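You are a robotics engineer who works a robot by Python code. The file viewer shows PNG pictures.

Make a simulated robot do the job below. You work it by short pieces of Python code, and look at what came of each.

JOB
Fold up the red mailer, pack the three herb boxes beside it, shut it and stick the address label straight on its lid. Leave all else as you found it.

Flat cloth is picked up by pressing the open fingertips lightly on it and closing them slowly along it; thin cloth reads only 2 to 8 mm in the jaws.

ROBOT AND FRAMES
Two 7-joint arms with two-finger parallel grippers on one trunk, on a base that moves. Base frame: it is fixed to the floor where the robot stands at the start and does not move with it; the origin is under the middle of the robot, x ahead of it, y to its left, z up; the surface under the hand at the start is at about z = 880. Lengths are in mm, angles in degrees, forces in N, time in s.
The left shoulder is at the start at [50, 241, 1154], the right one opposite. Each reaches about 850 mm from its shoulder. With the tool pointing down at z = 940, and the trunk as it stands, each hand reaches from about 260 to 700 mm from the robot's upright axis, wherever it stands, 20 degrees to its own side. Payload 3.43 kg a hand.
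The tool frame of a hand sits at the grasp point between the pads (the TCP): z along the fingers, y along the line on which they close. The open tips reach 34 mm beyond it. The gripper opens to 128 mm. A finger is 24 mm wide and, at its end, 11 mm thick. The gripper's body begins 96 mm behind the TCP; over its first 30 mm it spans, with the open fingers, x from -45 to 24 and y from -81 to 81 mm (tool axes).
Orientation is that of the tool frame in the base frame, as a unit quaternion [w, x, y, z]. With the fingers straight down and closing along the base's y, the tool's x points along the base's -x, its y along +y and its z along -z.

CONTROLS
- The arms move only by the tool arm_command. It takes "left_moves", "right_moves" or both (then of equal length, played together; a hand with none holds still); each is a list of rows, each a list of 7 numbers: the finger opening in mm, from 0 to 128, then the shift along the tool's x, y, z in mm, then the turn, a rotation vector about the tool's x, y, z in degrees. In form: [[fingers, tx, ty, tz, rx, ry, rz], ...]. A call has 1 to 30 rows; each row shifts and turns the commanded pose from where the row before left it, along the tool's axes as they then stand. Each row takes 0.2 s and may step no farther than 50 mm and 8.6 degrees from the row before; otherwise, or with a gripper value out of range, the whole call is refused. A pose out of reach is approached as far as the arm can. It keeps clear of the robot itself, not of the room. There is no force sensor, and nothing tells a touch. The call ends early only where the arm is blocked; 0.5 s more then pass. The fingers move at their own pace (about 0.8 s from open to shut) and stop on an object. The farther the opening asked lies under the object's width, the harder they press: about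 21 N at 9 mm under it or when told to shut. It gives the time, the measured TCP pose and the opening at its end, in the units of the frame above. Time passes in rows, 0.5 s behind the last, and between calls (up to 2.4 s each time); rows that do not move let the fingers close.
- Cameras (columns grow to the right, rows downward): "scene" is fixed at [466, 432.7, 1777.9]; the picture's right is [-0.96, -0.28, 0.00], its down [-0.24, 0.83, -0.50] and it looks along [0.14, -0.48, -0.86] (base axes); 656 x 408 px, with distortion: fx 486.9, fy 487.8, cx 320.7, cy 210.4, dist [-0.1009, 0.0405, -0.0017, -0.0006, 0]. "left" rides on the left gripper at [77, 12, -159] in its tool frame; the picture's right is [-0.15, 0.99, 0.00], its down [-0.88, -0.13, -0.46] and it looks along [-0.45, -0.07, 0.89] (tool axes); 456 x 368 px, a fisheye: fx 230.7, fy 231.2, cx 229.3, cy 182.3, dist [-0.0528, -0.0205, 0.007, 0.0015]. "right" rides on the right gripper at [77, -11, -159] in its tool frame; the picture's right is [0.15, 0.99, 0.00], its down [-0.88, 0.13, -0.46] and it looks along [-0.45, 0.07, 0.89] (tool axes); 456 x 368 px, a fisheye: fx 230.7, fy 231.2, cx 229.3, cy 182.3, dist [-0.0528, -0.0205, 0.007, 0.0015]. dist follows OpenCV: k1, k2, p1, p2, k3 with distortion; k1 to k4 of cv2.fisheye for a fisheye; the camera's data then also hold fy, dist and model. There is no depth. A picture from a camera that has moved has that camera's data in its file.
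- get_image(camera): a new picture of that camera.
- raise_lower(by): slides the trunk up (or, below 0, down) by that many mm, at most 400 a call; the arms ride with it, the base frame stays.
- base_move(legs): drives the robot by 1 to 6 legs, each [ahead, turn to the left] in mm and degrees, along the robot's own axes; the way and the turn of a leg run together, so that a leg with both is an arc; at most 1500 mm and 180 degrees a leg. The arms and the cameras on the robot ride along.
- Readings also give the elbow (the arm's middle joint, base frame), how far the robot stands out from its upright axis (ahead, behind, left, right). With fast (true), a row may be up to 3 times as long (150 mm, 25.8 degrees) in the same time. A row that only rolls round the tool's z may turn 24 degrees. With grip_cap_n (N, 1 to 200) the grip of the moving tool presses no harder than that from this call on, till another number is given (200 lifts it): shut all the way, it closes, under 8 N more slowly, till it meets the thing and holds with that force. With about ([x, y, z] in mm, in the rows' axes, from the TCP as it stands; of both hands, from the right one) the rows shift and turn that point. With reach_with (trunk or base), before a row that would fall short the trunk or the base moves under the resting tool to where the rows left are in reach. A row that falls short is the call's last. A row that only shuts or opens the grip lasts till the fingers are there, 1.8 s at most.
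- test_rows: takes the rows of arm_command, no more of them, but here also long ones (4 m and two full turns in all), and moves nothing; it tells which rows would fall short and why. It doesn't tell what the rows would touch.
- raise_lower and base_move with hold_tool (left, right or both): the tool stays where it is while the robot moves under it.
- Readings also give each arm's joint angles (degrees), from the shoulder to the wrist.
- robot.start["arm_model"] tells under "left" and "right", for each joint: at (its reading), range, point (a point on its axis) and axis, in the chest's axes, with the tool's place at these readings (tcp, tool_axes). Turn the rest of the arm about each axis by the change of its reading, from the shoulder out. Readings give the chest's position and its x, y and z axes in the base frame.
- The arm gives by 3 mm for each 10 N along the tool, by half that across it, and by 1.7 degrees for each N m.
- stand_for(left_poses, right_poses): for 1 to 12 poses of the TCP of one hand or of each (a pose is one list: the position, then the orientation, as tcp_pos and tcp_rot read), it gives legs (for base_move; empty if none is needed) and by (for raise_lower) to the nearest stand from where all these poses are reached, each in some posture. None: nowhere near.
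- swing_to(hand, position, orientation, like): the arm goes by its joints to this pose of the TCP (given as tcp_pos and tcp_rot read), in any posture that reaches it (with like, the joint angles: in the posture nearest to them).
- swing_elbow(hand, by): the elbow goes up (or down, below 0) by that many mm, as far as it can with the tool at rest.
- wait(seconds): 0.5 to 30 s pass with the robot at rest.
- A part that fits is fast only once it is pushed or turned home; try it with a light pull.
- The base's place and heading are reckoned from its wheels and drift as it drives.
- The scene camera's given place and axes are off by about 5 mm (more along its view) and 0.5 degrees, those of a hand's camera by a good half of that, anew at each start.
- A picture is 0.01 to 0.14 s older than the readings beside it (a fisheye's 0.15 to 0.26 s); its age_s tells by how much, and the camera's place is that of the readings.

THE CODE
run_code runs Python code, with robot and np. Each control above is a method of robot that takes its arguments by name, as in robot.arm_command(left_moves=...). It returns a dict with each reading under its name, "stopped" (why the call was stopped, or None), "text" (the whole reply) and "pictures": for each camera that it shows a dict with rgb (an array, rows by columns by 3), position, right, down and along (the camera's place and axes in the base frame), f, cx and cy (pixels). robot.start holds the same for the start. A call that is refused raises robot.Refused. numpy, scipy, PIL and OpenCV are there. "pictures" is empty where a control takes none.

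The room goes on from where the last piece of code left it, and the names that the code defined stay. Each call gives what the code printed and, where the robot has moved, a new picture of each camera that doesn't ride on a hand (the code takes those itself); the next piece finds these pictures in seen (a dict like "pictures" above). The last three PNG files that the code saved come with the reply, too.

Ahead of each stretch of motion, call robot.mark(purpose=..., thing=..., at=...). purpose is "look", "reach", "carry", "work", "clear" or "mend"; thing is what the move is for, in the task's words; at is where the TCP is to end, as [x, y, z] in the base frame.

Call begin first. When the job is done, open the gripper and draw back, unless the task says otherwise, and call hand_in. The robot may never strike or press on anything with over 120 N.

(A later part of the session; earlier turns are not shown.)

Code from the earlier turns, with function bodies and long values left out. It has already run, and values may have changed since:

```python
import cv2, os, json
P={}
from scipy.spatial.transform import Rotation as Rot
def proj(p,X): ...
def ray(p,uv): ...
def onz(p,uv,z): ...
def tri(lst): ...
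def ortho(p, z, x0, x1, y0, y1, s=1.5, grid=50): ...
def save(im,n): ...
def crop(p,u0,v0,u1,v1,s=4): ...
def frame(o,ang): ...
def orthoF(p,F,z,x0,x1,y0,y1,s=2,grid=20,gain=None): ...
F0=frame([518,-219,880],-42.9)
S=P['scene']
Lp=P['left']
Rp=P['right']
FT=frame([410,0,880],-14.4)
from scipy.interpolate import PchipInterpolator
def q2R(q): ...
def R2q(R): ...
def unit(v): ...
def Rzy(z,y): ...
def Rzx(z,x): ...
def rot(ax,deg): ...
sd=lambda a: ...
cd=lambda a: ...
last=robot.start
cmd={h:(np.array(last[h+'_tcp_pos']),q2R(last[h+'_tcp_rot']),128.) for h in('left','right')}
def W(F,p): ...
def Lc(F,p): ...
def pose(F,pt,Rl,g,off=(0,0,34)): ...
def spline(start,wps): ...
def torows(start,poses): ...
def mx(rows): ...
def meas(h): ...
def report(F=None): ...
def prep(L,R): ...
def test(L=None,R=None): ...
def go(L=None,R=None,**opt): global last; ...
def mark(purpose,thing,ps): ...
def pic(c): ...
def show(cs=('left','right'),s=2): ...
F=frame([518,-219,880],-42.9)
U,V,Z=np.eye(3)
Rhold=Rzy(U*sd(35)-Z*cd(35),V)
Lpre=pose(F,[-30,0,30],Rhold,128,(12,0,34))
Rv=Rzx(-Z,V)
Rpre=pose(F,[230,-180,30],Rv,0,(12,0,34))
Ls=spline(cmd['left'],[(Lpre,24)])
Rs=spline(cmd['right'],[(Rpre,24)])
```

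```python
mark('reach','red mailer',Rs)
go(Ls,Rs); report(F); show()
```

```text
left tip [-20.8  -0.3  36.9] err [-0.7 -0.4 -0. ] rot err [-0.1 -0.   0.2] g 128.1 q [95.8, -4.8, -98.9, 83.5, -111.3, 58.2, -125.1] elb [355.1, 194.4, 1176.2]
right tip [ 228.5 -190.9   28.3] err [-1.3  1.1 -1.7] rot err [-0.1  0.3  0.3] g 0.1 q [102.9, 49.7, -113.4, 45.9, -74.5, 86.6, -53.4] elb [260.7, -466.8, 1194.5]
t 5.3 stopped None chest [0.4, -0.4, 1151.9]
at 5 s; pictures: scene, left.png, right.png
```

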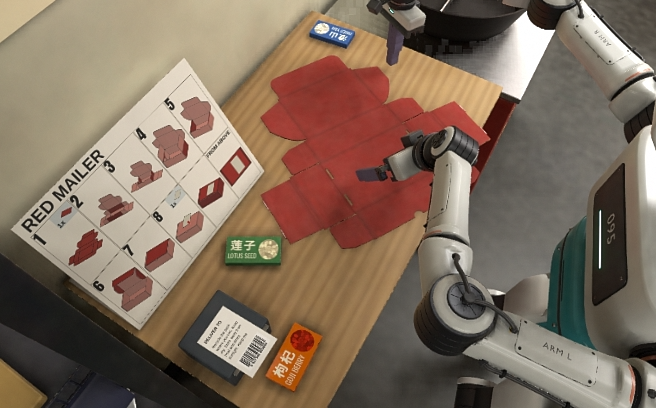

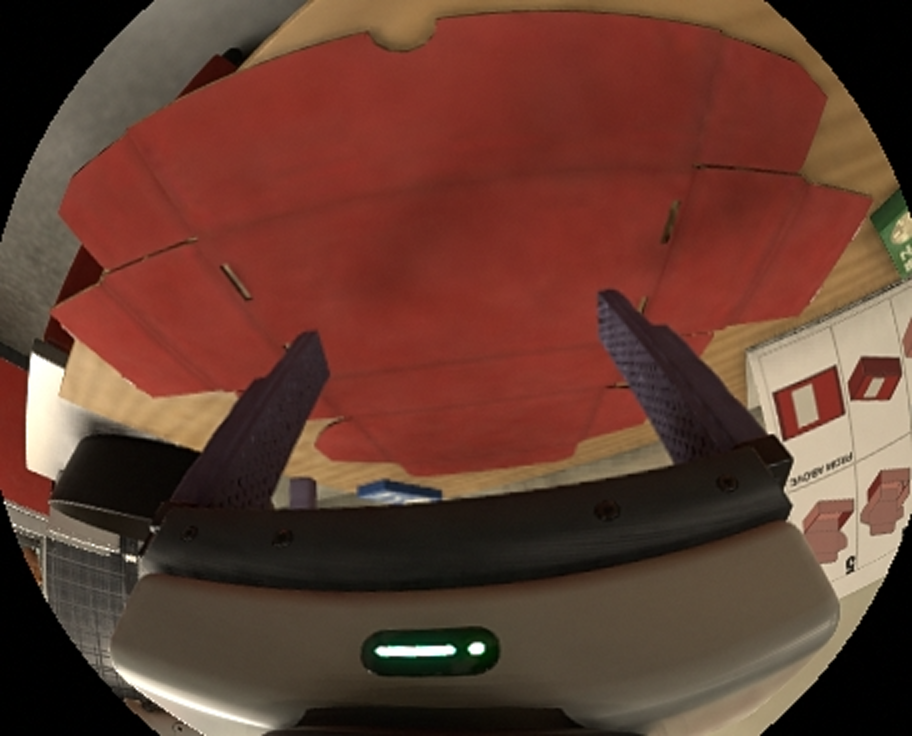

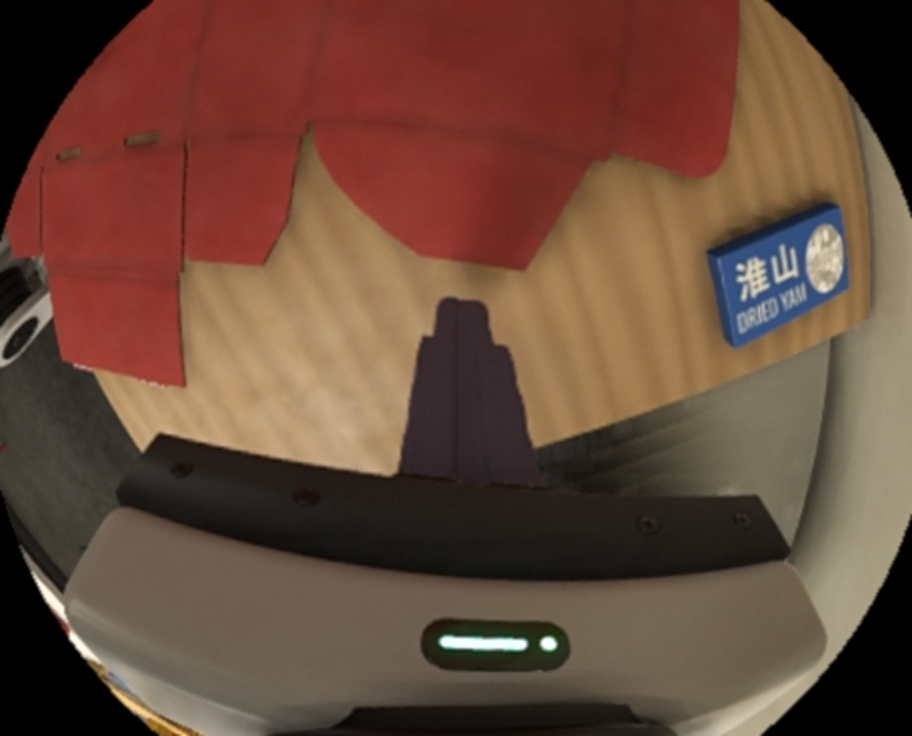

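```python
def hingeT(o,ax,deg):
    R=rot(ax,deg); T=np.eye(4); T[:3,:3]=R; T[:3,3]=np.array(o,float)-R@np.array(o,float); return T
def panels(A,z0=1.0):
    g=lambda k:A.get(k,0.); out={}
    def add(n,T,pts): X=np.c_[np.array(pts,float),np.full(len(pts),z0),np.ones(len(pts))]; out[n]=(X@T.T)[:,:3]
    I=np.eye(4); add('base',I,[(-75,-115),(75,-115),(75,115),(-75,115)])
    Tf=hingeT((-75,0,z0),V,g('f')); add('front',Tf,[(-75,-112.5),(-149,-112.5),(-149,112.5),(-75,112.5)])
    Tb=hingeT((75,0,z0),-V,g('b')); add('back',Tb,[(75,-112.5),(148,-112.5),(148,112.5),(75,112.5)])
    Tl=Tb@hingeT((148,0,z0),-V,g('lid')); add('lid',Tl,[(148,-106),(294,-106),(294,106),(148,106)])
    add('tuck',Tl@hingeT((294,0,z0),-V,g('tuck')),[(294,-101),(345,-101),(357,-95),(362,-83),(362,83),(357,95),(345,101),(294,101)])
    for s,n in((1,'L'),(-1,'R')):
        m=lambda pts:[(a,b*s) for a,b in pts]
        add('ef'+n,Tf@hingeT((0,112.5*s,z0),U*s,g('ef'+n)),m([(-78,112.5),(-78,184),(-132,184),(-144,160),(-147,112.5)]))
        add('eb'+n,Tb@hingeT((0,112.5*s,z0),U*s,g('eb'+n)),m([(78,112.5),(78,184),(130,184),(142,160),(146,112.5)]))
        add('fl'+n,Tl@hingeT((0,106*s,z0),U*s,g('fl'+n)),m([(149,106),(152,118),(162,132),(185,152),(211,171),(263,171),(287,106)]))
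        To=hingeT((0,115*s,z0),U*s,g('o'+n)); add('o'+n,To,m([(-75,115),(-75,190),(75,190),(75,115)]))
        Ti=To@hingeT((0,190*s,z0),U*s,g('i'+n)/2)@hingeT((0,196*s,z0),U*s,g('i'+n)/2); add('i'+n,Ti,m([(-71,196),(-69,269),(69,269),(71,196)]))
        for k in(1,-1): add('slot%d'%k+n,I,m([(23*k,108),(54*k,108),(54*k,112),(23*k,112)]))
    return out
def poly(im,p,X,s,col,off=(0,0),closed=True):
    X=np.array(X,float); X2=np.vstack([X,X[:1]]) if closed else X
    D=np.vstack([np.linspace(a,b,12) for a,b in zip(X2[:-1],X2[1:])])
    ok=((D-p['position'])@p['along'])>5
    uv=(proj(p,D)-off+0.5)*s-0.5
    for a,b,k in zip(uv[:-1],uv[1:],ok[:-1]&ok[1:]):
        if k and np.abs(a).max()<1e4 and np.abs(b).max()<1e4: cv2.line(im,tuple(np.round(a*16).astype(int)),tuple(np.round(b*16).astype(int)),col,1,cv2.LINE_AA,4)
def tips(h):
    p,R,g=meas(h); return [np.array([(x,s*y,34) for x,y in((-12,g/2),(12,g/2),(12,g/2+11),(-12,g/2+11))])@R.T+p for s in(1,-1)]
def over(c,A=None,box=None,s=2,Fr=None,name=None,only=None,tp=True):
    p=P[c] if isinstance(c,str) else c; Fr=Fr or F; h,w=p['rgb'].shape[:2]; b=box or (0,0,w,h)
    im=crop(p,*b,s).copy()
    if A is not None:
        for n,X in panels(A).items():
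            if only is None or n in only: poly(im,p,X@Fr[1].T+Fr[0],s,(0,255,255),b[:2])
    if tp:
        for hh in('left','right'):
            for X in tips(hh): poly(im,p,X,s,(0,255,0),b[:2])
    if name: save(im,name)
    return im
P['scene']=seen['scene']; P1=dict(P)
over('left',{},s=3,box=(0,0,456,260),name='a.png'); over('right',{},s=4,box=(0,0,400,240),name='b.png'); over('scene',{},s=4,box=(240,20,520,270),name='c.png')
```

```text
at 5 s; pictures: a.png, b.png, c.png
```

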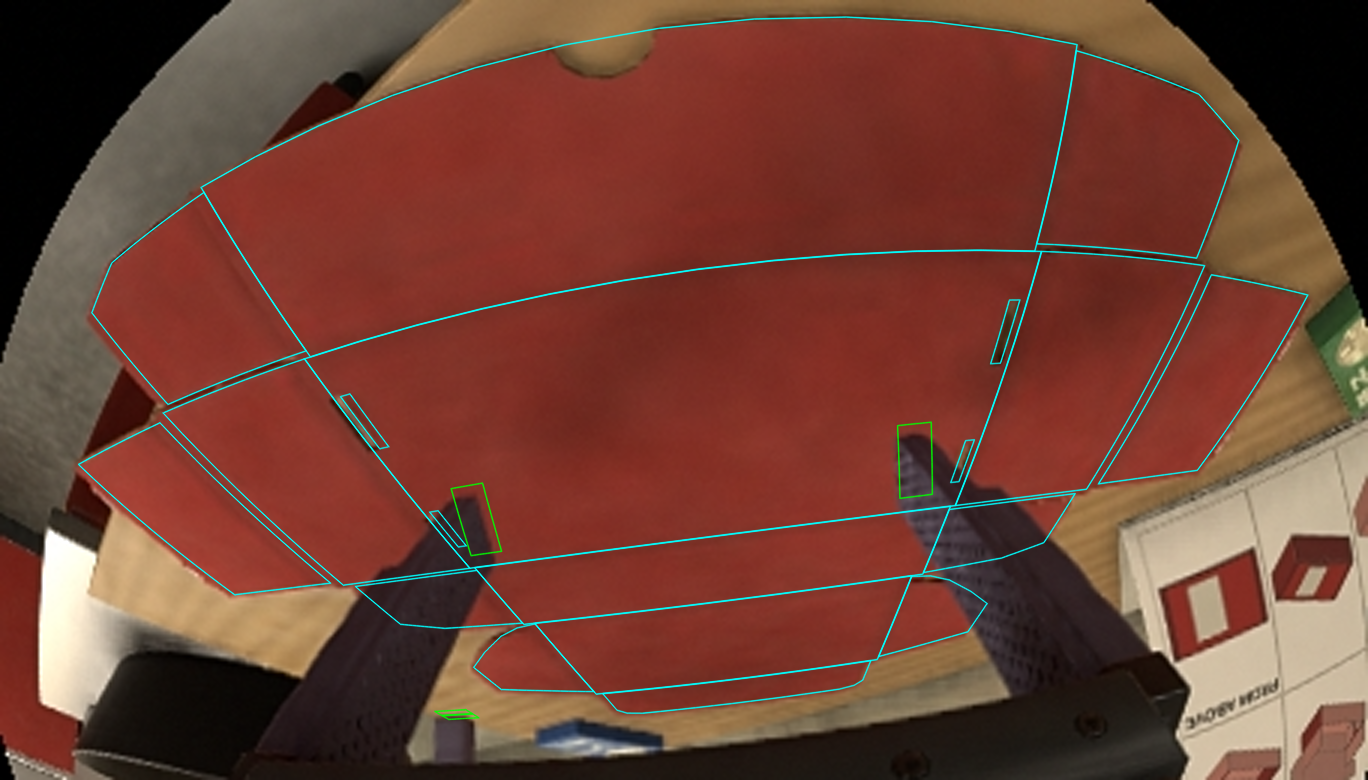

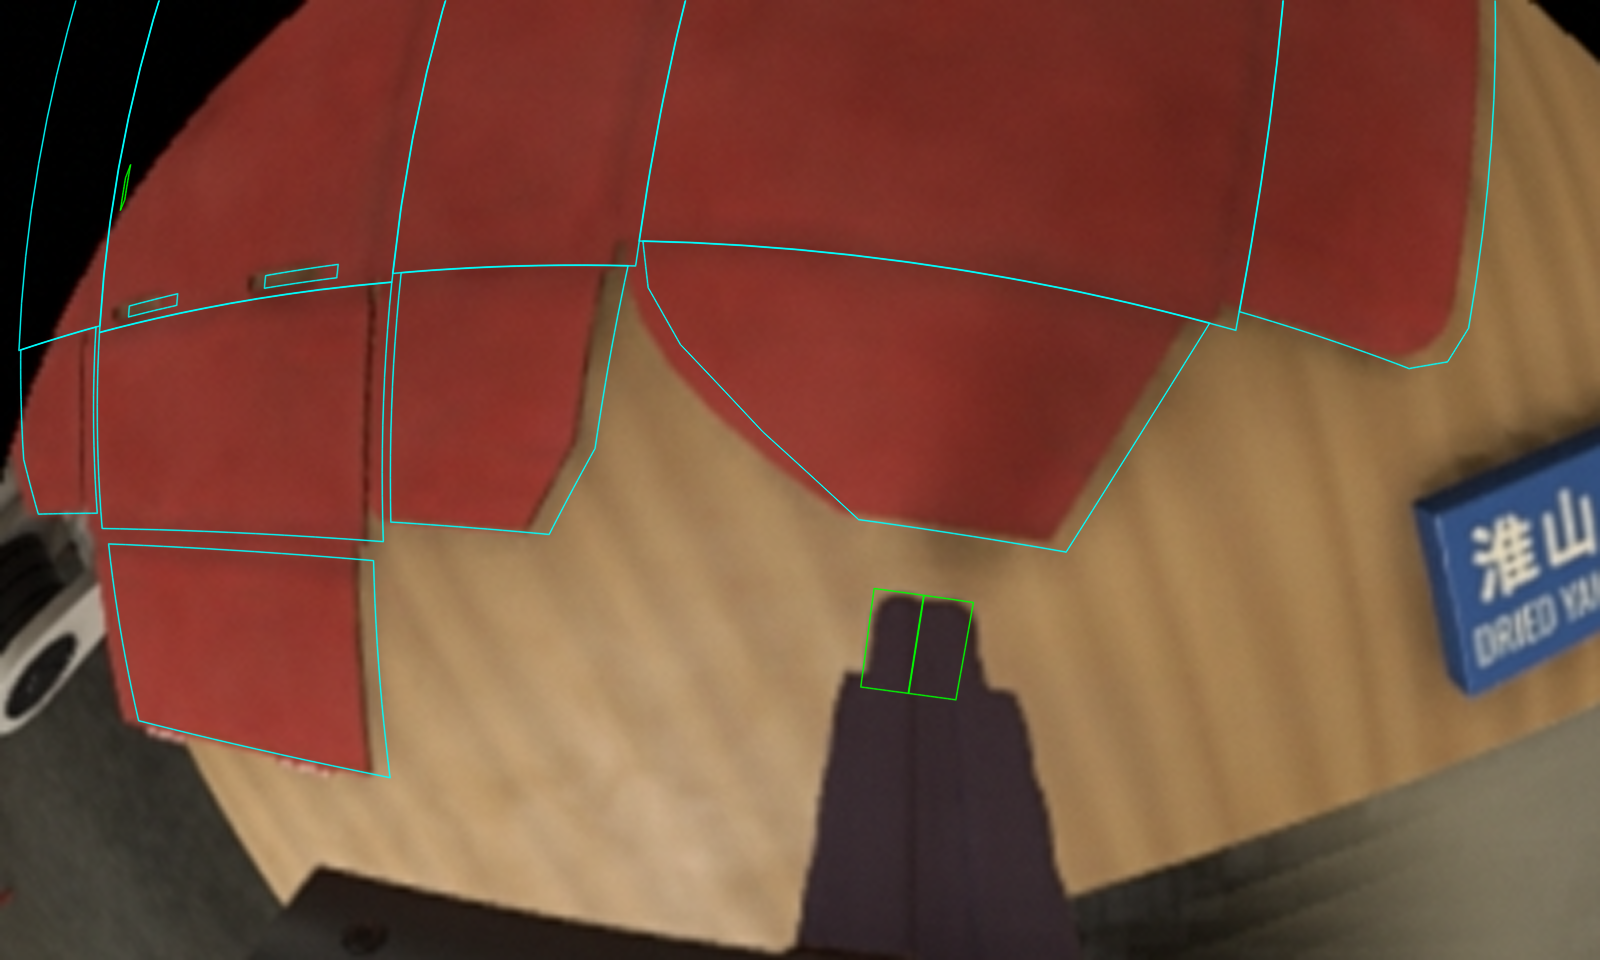

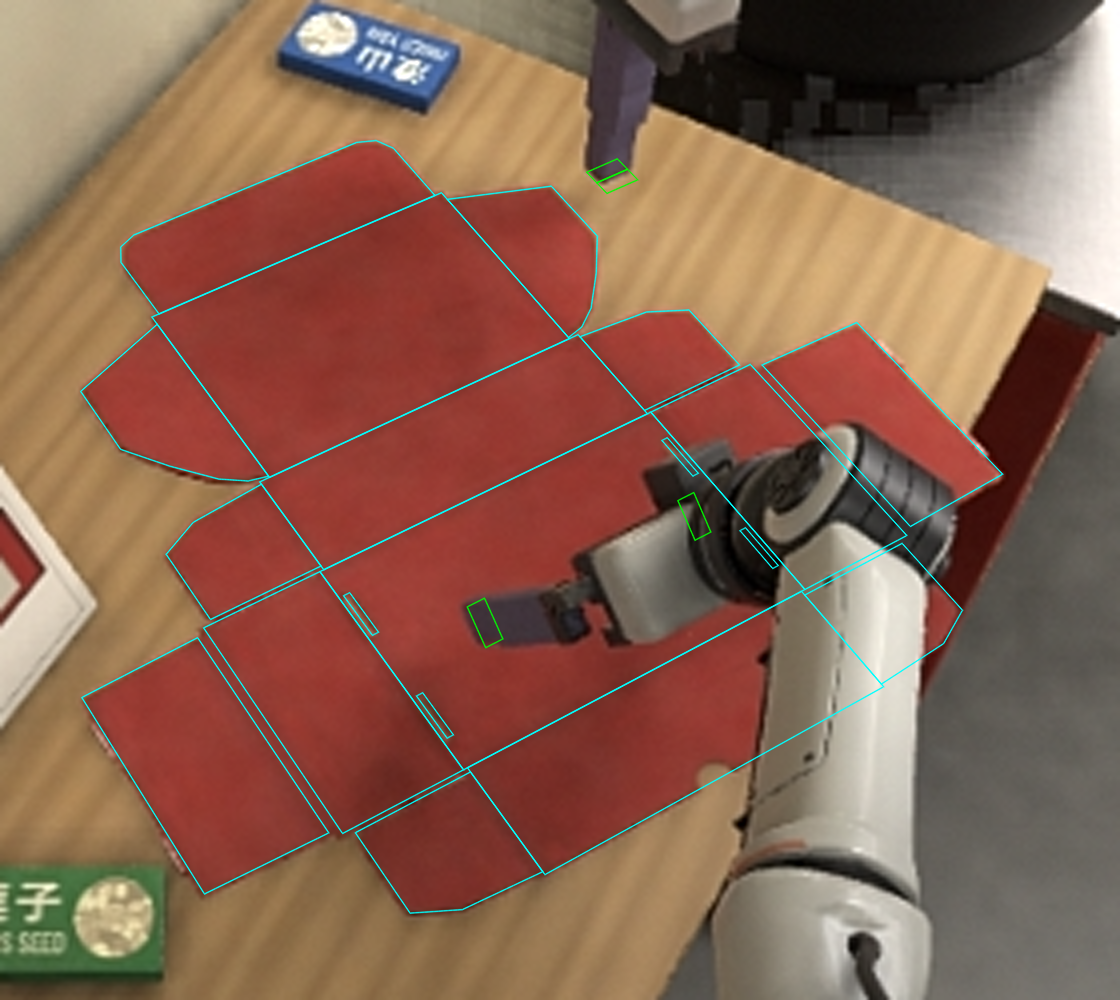

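```python
Ls=spline(cmd['left'],[(pose(F,[-30,0,-3],Rhold,128,(12,0,34)),6)])
Rs=spline(cmd['right'],[(pose(F,[230,-177,-1],Rv,0,(12,0,34)),6)])
mark('reach','red mailer',Rs)
go(Ls,Rs); report(F); pic('left');pic('right')
over('left',{},s=3,box=(0,0,456,260),name='a.png'); over('right',None,s=8,box=(160,90,320,200),name='b.png')
```

```text
left tip [-20.2   0.2   8.8] err [-0.3  0.1  4.8] rot err [ 0.  -0.5  0.2] g 128.0 q [93.2, -5.2, -101.4, 83.4, -115.3, 55.9, -122.9] elb [359.2, 195.4, 1166.3]
right tip [ 227.5 -188.5    0.5] err [-2.4  0.6  1.5] rot err [-0.2  0.2  0.3] g 0.1 q [99.5, 49.5, -113.1, 46.0, -74.4, 83.2, -53.1] elb [264.4, -464.5, 1180.8]
t 7.0 stopped None chest [-1.3, -0.6, 1153.3]
at 7 s; pictures: scene, a.png, b.png
```

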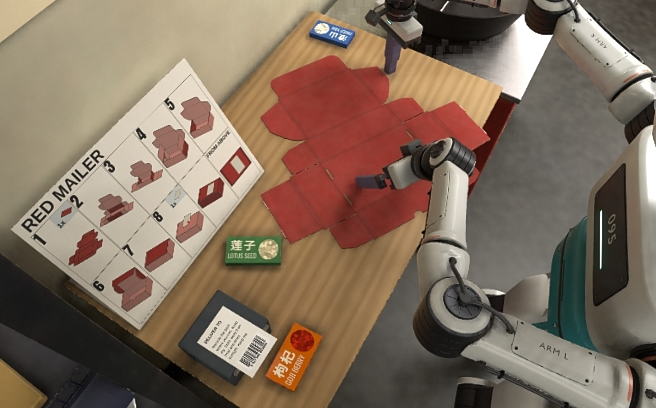

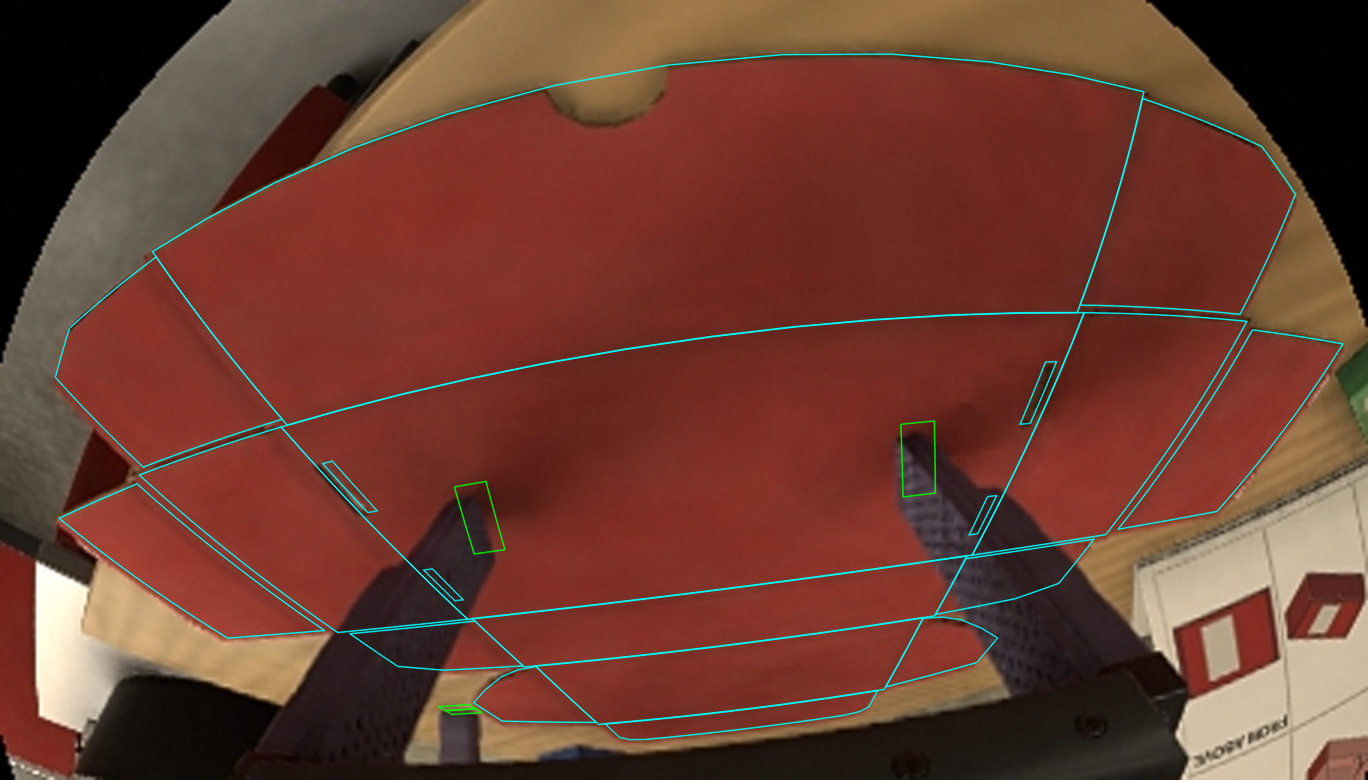

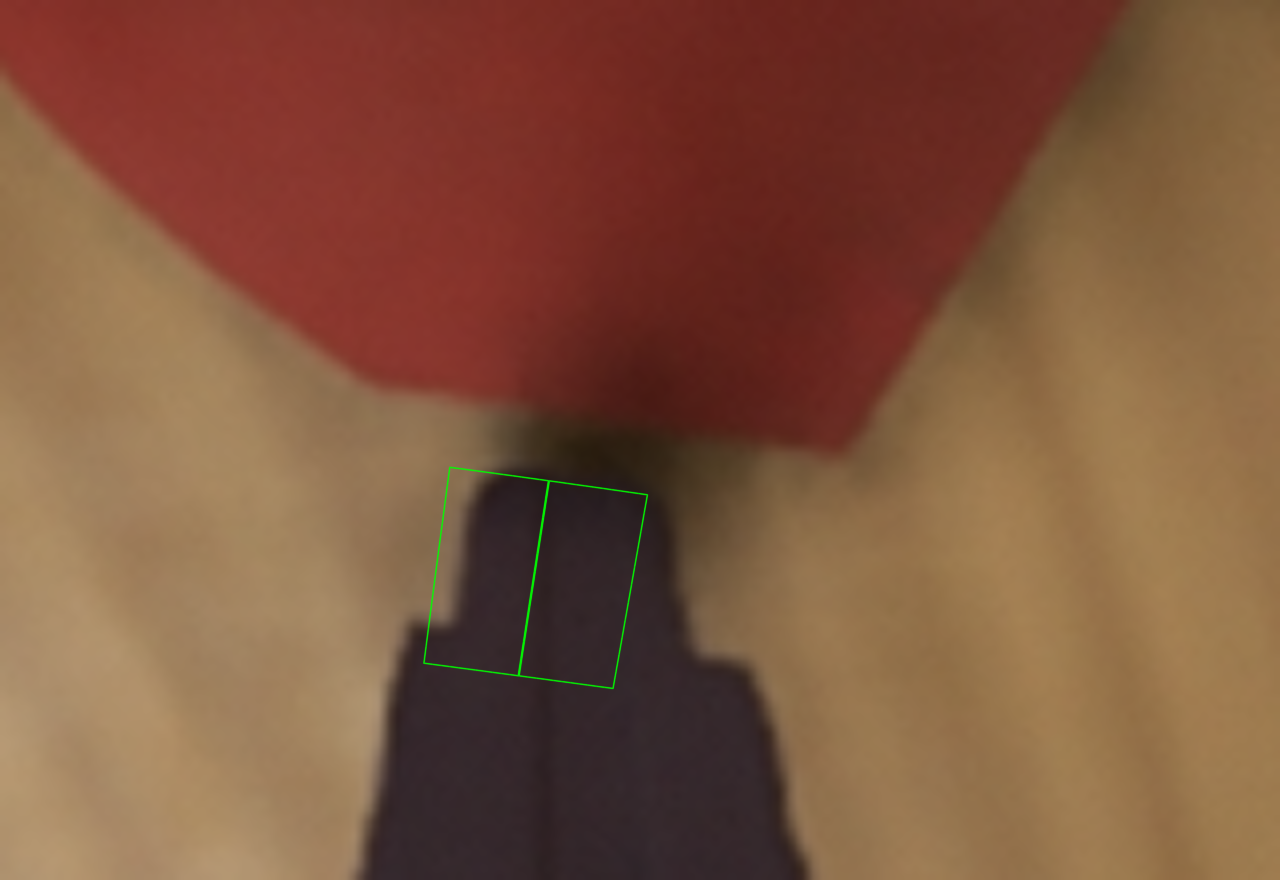

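```python
o=(12,0,34)
Rs=spline(cmd['right'],[(pose(F,[231,-168,0.8],Rv,0,o),4)])
Rs+=spline(Rs[-1],[(pose(F,[231,-167.4,7],Rv,0,o),2),(pose(F,[231,-166,14],Rv,0,o),2),(pose(F,[230.5,-163.8,22],Rv,0,o),2)])
mark('work','red mailer',Rs)
go(None,Rs); report(F); pic('left');pic('right'); P['scene']=pic('scene')
over('left',{},s=3,box=(0,0,456,260),name='a.png'); over('right',{},s=4,box=(0,0,400,240),name='b.png');over('scene',None,s=6,box=(290,10,470,150),name='c.png')
```

```text
left tip [-20.1   0.5   8.8] err [-0.2  0.3  4.8] rot err [ 0.1 -0.6  0.5] g 128.0 q [93.2, -5.2, -101.4, 83.5, -115.3, 56.0, -122.7] elb [359.2, 195.4, 1166.3]
right tip [ 227.  -174.    21.5] err [-3.3  1.8 -0.5] rot err [-0.1  0.3  0.2] g 0.1 q [100.9, 47.1, -112.4, 43.6, -74.3, 85.9, -52.9] elb [273.5, -455.5, 1186.9]
t 10.0 stopped None chest [-1.0, -0.7, 1153.1]
at 10 s; pictures: scene, a.png, b.png, c.png
```

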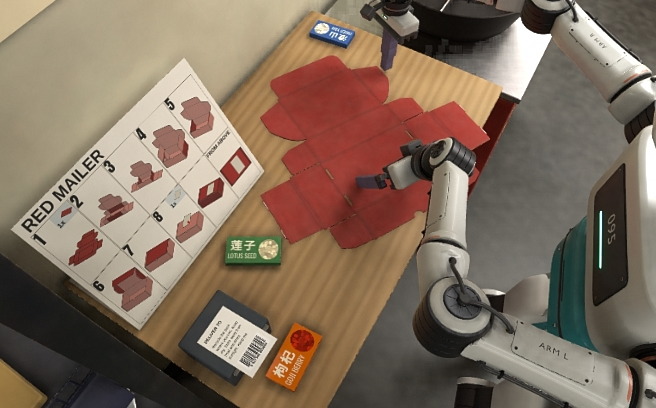

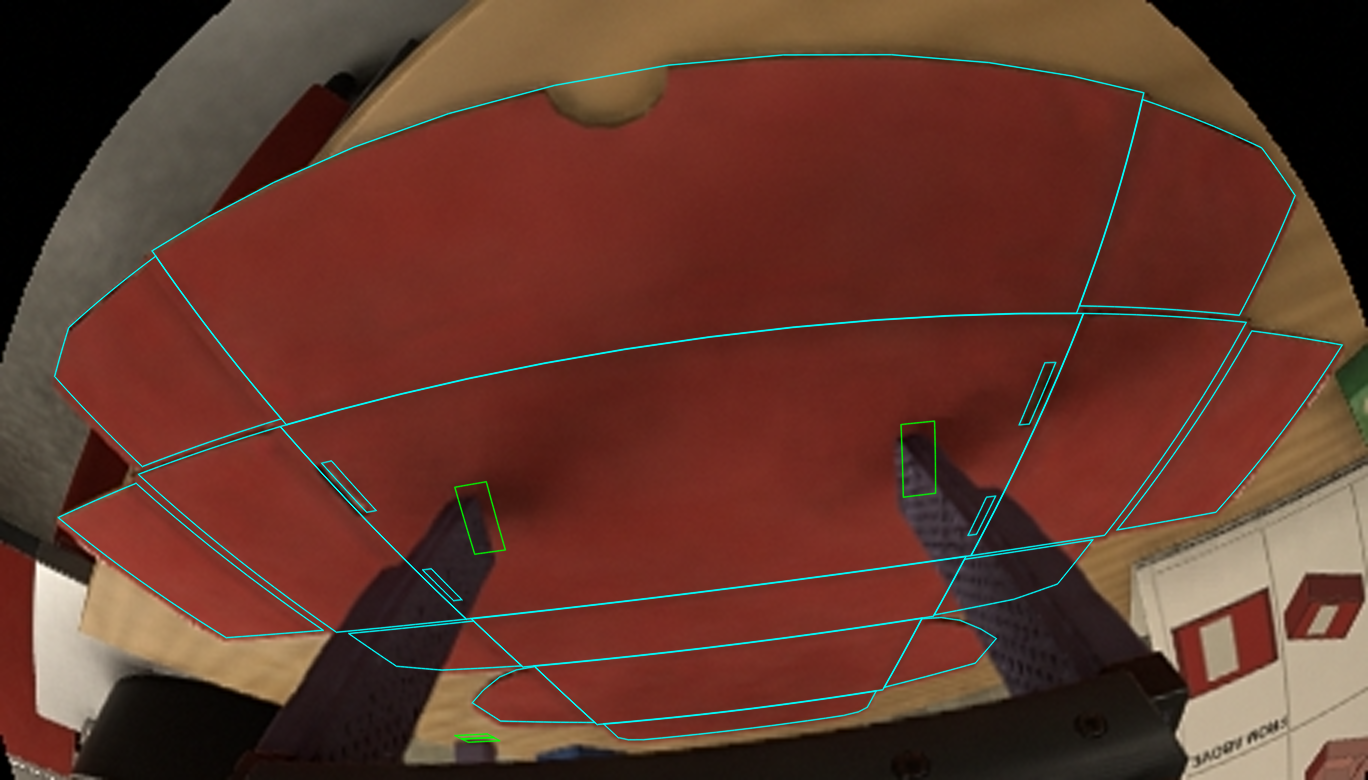

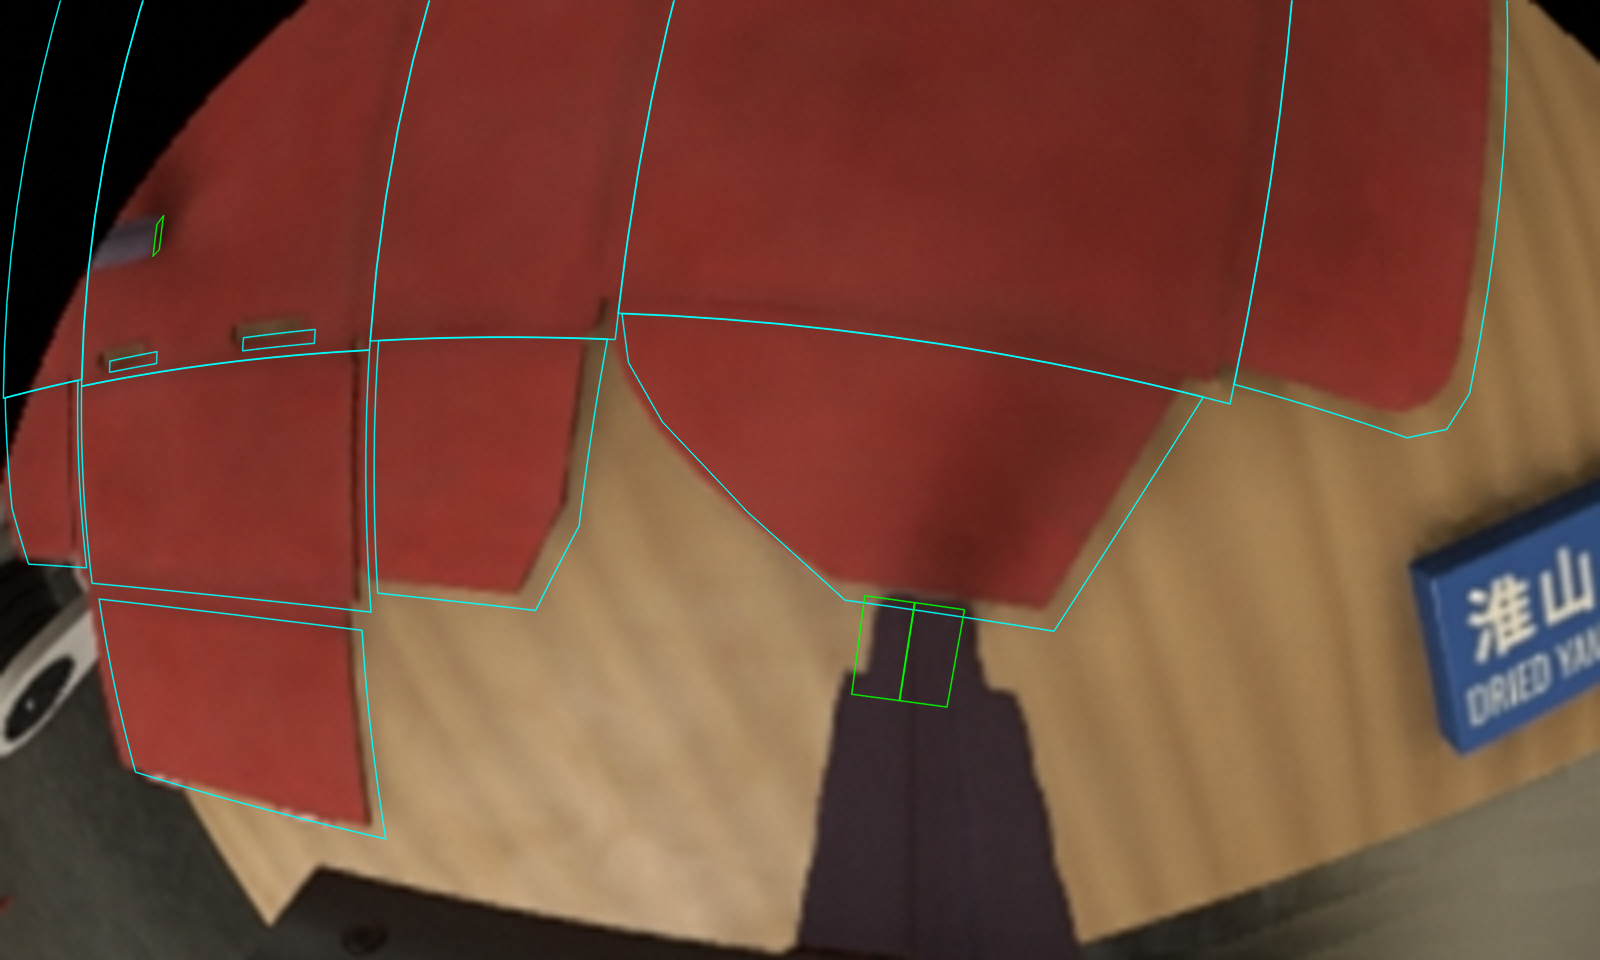

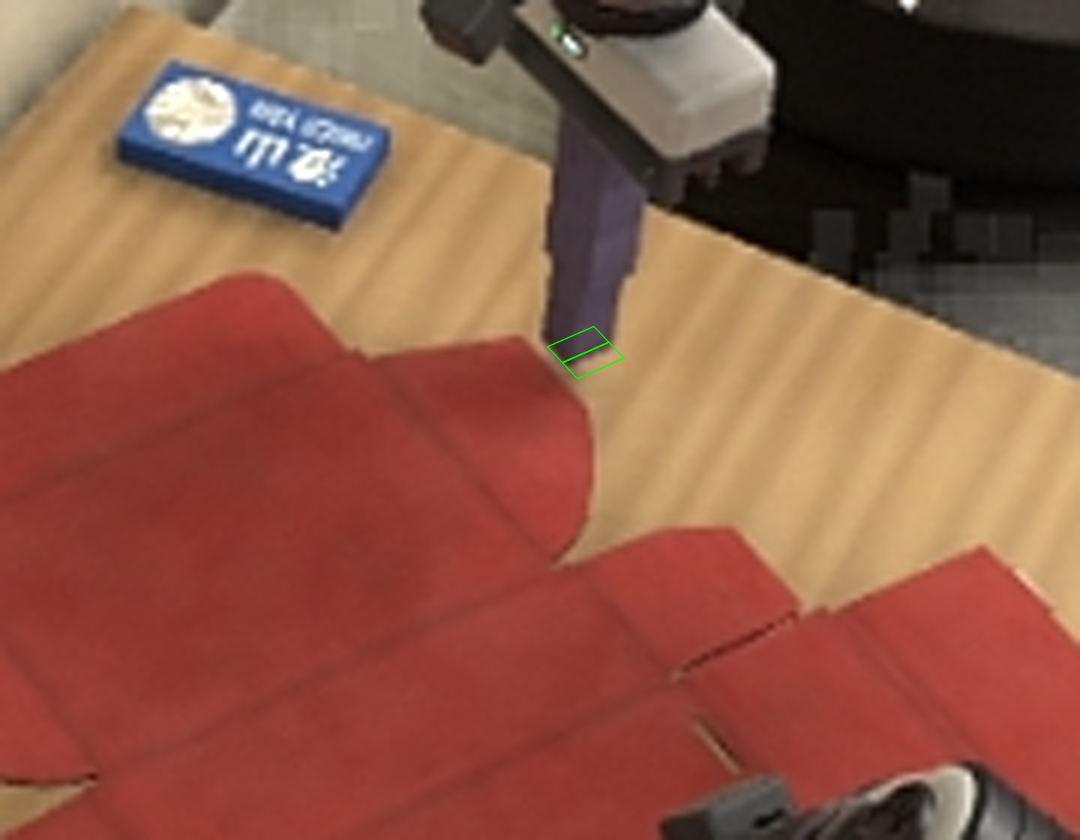

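```python
def red(p): 
    a=p['rgb'].astype(np.float32); return (a[...,0]-a[...,1])/(a.sum(-1)+20)
A0=red(P1['scene']);A1=red(P['scene'])
for nm,(u0,v0,u1,v1) in dict(tuck=(268,50,345,90),flapL=(255,100,300,145),sideL=(258,180,300,245),earL=(325,225,375,255)).items():
    w=np.eye(2,3,dtype=np.float32)
    cc,w=cv2.findTransformECC(A0[v0:v1,u0:u1],A1[v0:v1,u0:u1],w,cv2.MOTION_TRANSLATION,(3,100,1e-6),None,3)
    c=np.array([(u0+u1)/2,(v0+v1)/2]); d=Lc(F,onz(P['scene'],c+w[:,2],881))-Lc(F,onz(P['scene'],c,881)); print(nm,np.round(d,2).tolist())
for c in('left','right'):
    p,R,g=meas(c); print(c,(P[c]['position']-p)@R, P[c]['along']@R*100)
print(last['text'])
```

```text
tuck [[0.18, 1.04, 0.0]]
flapL [[-0.02, 1.12, -0.0]]
sideL [[-0.26, 0.24, 0.0]]
earL [[-0.32, -0.06, 0.0]]
left [  77.8   10.2 -159.1] [-45.1  -7.   89. ]
right [  77.9   -9.3 -157.6] [-45.   7.  89.]
time_s: 10.0
left_tcp_pos: [489.0, -191.6, 916.5]
left_tcp_rot: [0.285, 0.345, 0.888, -0.11]
left_gripper_width: 128.0
left_joint angles: [93.2, -5.2, -101.4, 83.5, -115.3, 56.0, -122.7]
left_elbow: [359.2, 195.4, 1166.3]
right_tcp_pos: [566.0, -501.1, 935.5]
right_tcp_rot: [-0.002, 0.916, 0.401, -0.002]
right_gripper_width: 0.1
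right_joint angles: [100.9, 47.1, -112.4, 43.6, -74.3, 85.9, -52.9]
right_elbow: [273.5, -455.5, 1186.9]
right joints allow a turn about the tool's z of: [230.0, -120.0]
trunk travel left (down, up): [-325.0, 76.0]
robot x, y, heading: [3.4, 0.8, 0.1]
stands out: [632.0, 280.0, 296.0, 565.0]
chest position: [-1.0, -0.7, 1153.1]
chest axes: [[1.0, 0.0, 0.0008], [0.0, 1.0, -0.0003], [-0.0008, 0.0003, 1.0]]
at 10 s; pictures: none, as the robot has not moved
```

```python
def sub(Fa,a,b,yaw): # frame placed in the table frame
    return frame(W(FT,[a,b,0]),-14.4+yaw)
c0=Lc(FT,F[0]); print(c0)
def dirv(az,inc): return np.array([cd(az)*cd(inc),sd(az)*cd(inc),-sd(inc)])
wp=[]
for s,sy,n in((0.0,0,1),(0.3,0.2,4),(0.7,0.65,4),(1,1,5)):
    Fs=sub(FT,c0[0]+(35-c0[0])*s,c0[1]+(-170-c0[1])*s,-28.5*(1-sy))
    wp.append((pose(Fs,[-30,0,-1.2],Rhold,128,(12,0,34)),n))
F1=Fs
Ls=spline(cmd['left'],wp)
Rin=Rzx(dirv(70,30),Z)
Rpre=pose(F1,[212,-215,25],Rin,0)
mid=( (cmd['right'][0]+Rpre[0])/2+[0,0,25], Rot.from_matrix([cmd['right'][1],Rpre[1]]).mean().as_matrix(),0.)
Rs=spline(cmd['right'],[(mid,7),(Rpre,7)])
test(Ls,Rs)
```

```text
[ 159.1 -185.3    0. ]
14 {'left_moves': (np.float64(14.2), np.float64(3.6)), 'right_moves': (np.float64(8.4), np.float64(5.7))}
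every row is in reach
at 10 s; pictures: scene
```

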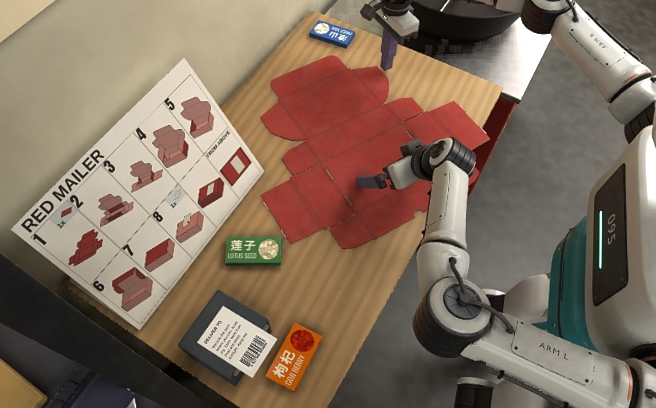

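```python
mark('carry','red mailer',Ls)
go(Ls,Rs); F=F1; report(F); pic('left');pic('right');pic('scene')
over('left',{},s=3,box=(0,0,456,260),name='a.png'); over('right',{},s=3,box=(0,0,456,260),name='b.png');over('scene',{},s=4,box=(270,40,570,300),name='c.png')
```

```text
left tip [-17.5  -1.6  10.3] err [ 2.2 -1.5  4.3] rot err [ 0.  -1.  -0.2] g 128.0 q [94.9, -15.3, -101.2, 101.9, -123.0, 86.1, -72.7] elb [342.1, 139.4, 1178.5]
right tip [ 210.1 -214.5   22.7] err [-1.9  0.5 -2.3] rot err [ 0.  -0.2  0.1] g 0.1 q [75.1, 74.1, -93.7, 59.9, -19.8, 64.9, -96.7] elb [149.2, -534.3, 1124.1]
t 13.4 stopped None chest [-0.3, -0.7, 1155.4]
at 13 s; pictures: scene, a.png, b.png, c.png
```

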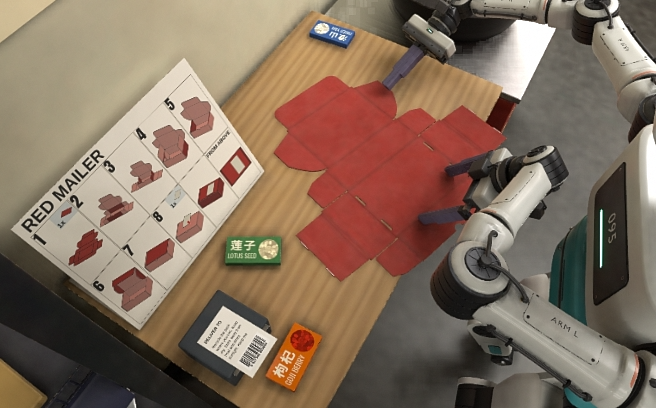

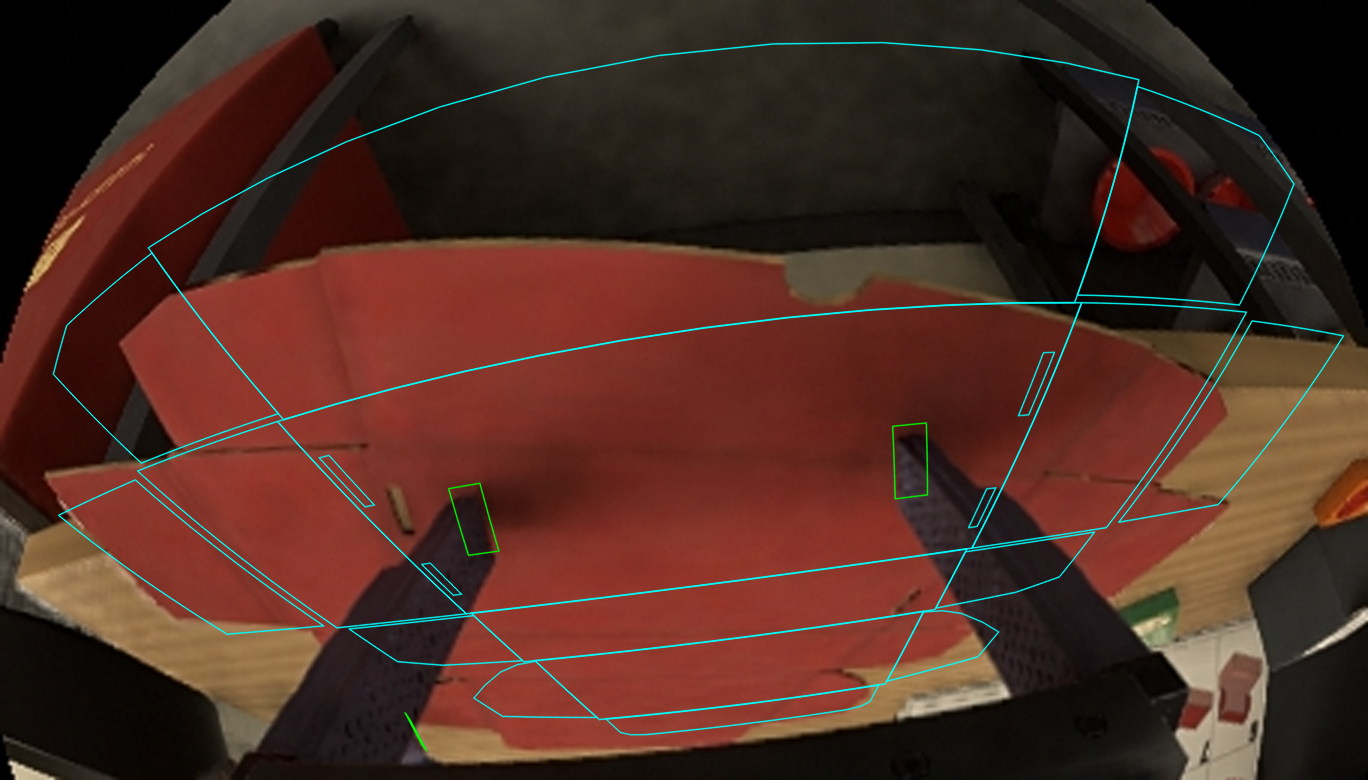

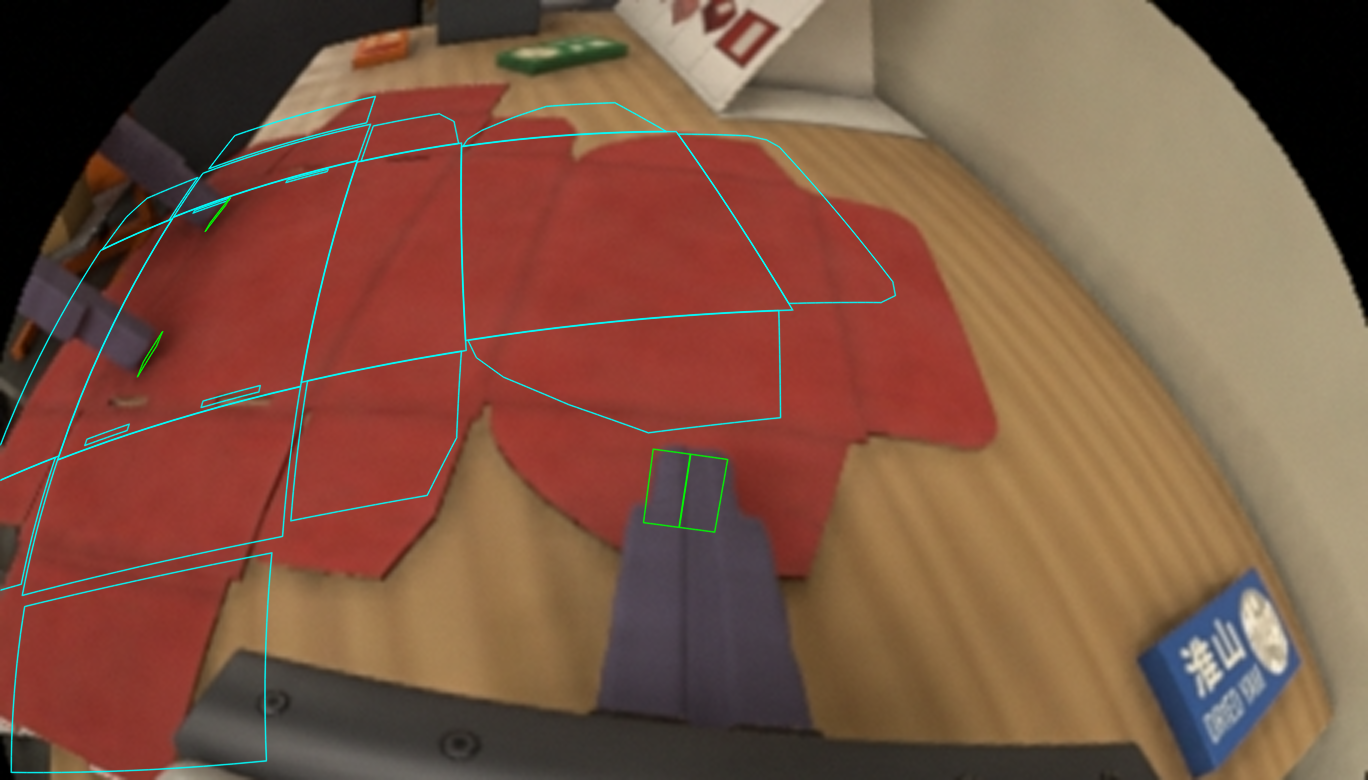

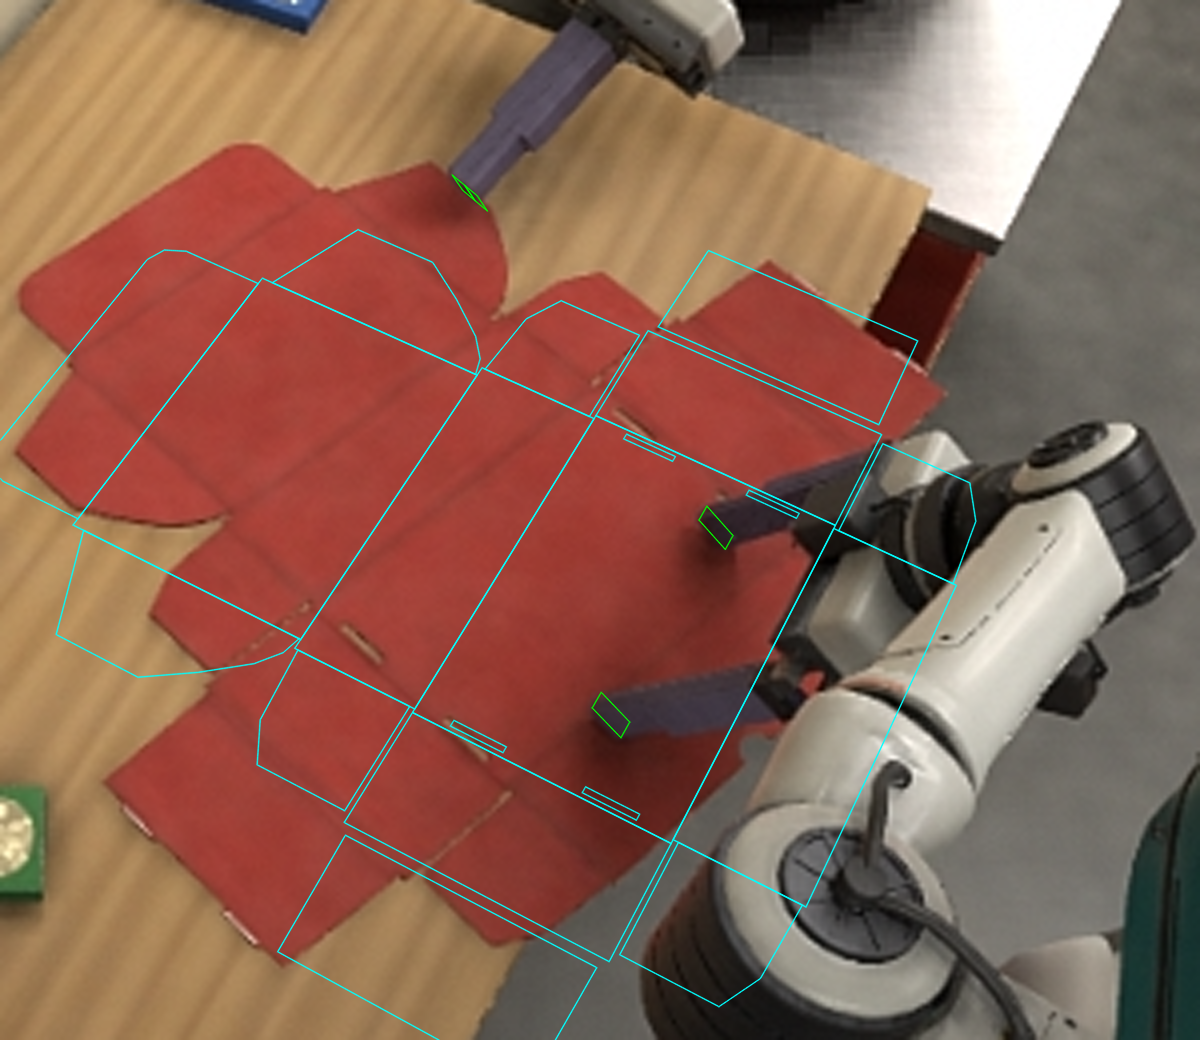

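```python
from scipy.optimize import least_squares
def px(box,s): return lambda u,v:(box[0]+(u+0.5)/s-0.5,box[1]+(v+0.5)/s-0.5)
def fit(obs,A,free,Fr=None,pose_free=True):
    Fr=Fr or F; y0=np.degrees(np.arctan2(Fr[1][1,0],Fr[1][0,0]))
    def mk(x):
        Fx=frame(Fr[0]+[x[0],x[1],0],y0+x[2]) if pose_free else Fr
        B=dict(A); B.update(zip(free,x[3:])); return Fx,B
    def res(x):
        Fx,B=mk(x); pn=panels(B); r=[]
        for c,n,i,uv in obs:
            p=P[c] if isinstance(c,str) else c
            X=W(Fx,pn[n][i]); r+=list((proj(p,X)-uv)*np.linalg.norm(X-p['position'])/p['f'])
        return np.r_[r,1e-3*x[:3],1e-3*(x[3:]-[A.get(k,0) for k in free])]
    s=least_squares(res,np.r_[0,0,0,[A.get(k,0) for k in free]],loss='soft_l1',f_scale=2.)
    Fx,B=mk(s.x); print('T',Lc(FT,Fx[0]),'yaw',round(np.degrees(np.arctan2(Fx[1][1,0],Fx[1][0,0]))+14.4,1),{k:round(float(B[k]),1) for k in free},'res',np.linalg.norm(res(s.x)[:2*len(obs)].reshape(-1,2),axis=1))
    return Fx,B
a=px((270,40),4); b=px((0,0),3)
obs=[('scene','iL',1,a(285,965)),('scene','iL',2,a(105,782)),('scene','iR',2,a(770,260)),('scene','iR',1,a(946,394)),('scene','flL',5,a(15,452)),('scene','flR',5,a(432,160)),('scene','ebL',2,a(149,614)),('scene','efL',2,a(492,944)),
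('right','flR',5,b(806,577)),('right','ebR',2,b(383,578)),('right','iL',2,b(510,85)),('left','efR',2,b(120,344)),('left','iR',1,b(45,476)),('left','efL',2,b(1227,412))]
F,A=fit(obs,{},[])
report(F)
for h in('left','right'):
    for X in tips(h): print(h,Lc(F,X).mean(0),Lc(FT,X).mean(0))
over('left',{},s=3,box=(0,0,456,260),name='a.png'); over('right',{},s=3,box=(0,0,456,260),name='b.png');over('scene',{},s=4,box=(270,40,570,300),name='c.png')
```

```text
T [  82.8 -173.3    0. ] yaw -17.3 {} res [0.8 1.2 1.7 0.7 1.3 3.1 0.4 2.9 4.9 4.7 6.6 5.8 4.  4.4]
left tip [-62.8 -17.7  10.3] err [ 2.6 -0.8  4.3] rot err [ 0.3 -0.9 -0.2] g 128.0 q [94.9, -15.3, -101.2, 101.9, -123.0, 86.1, -72.7] elb [342.1, 139.4, 1178.5]
right tip [ 217.7 -153.6   22.7] err [-2.  -0.1 -2.3] rot err [ 0.1 -0.1  0.1] g 0.1 q [75.1, 74.1, -93.7, 59.9, -19.8, 64.9, -96.7] elb [149.2, -534.3, 1124.1]
t 13.4 stopped None chest [-0.3, -0.7, 1155.4]
left [-83.2  48.7  10.3] [  17.8 -102.1   10.3]
left [-42.4 -84.2  10.2] [  17.3 -241.1   10.2]
right [ 223.2 -153.8   22.8] [ 250.3 -386.4   22.8]
right [ 212.1 -153.3   22.7] [ 239.8 -382.6   22.7]
at 13 s; pictures: a.png, b.png, c.png
```

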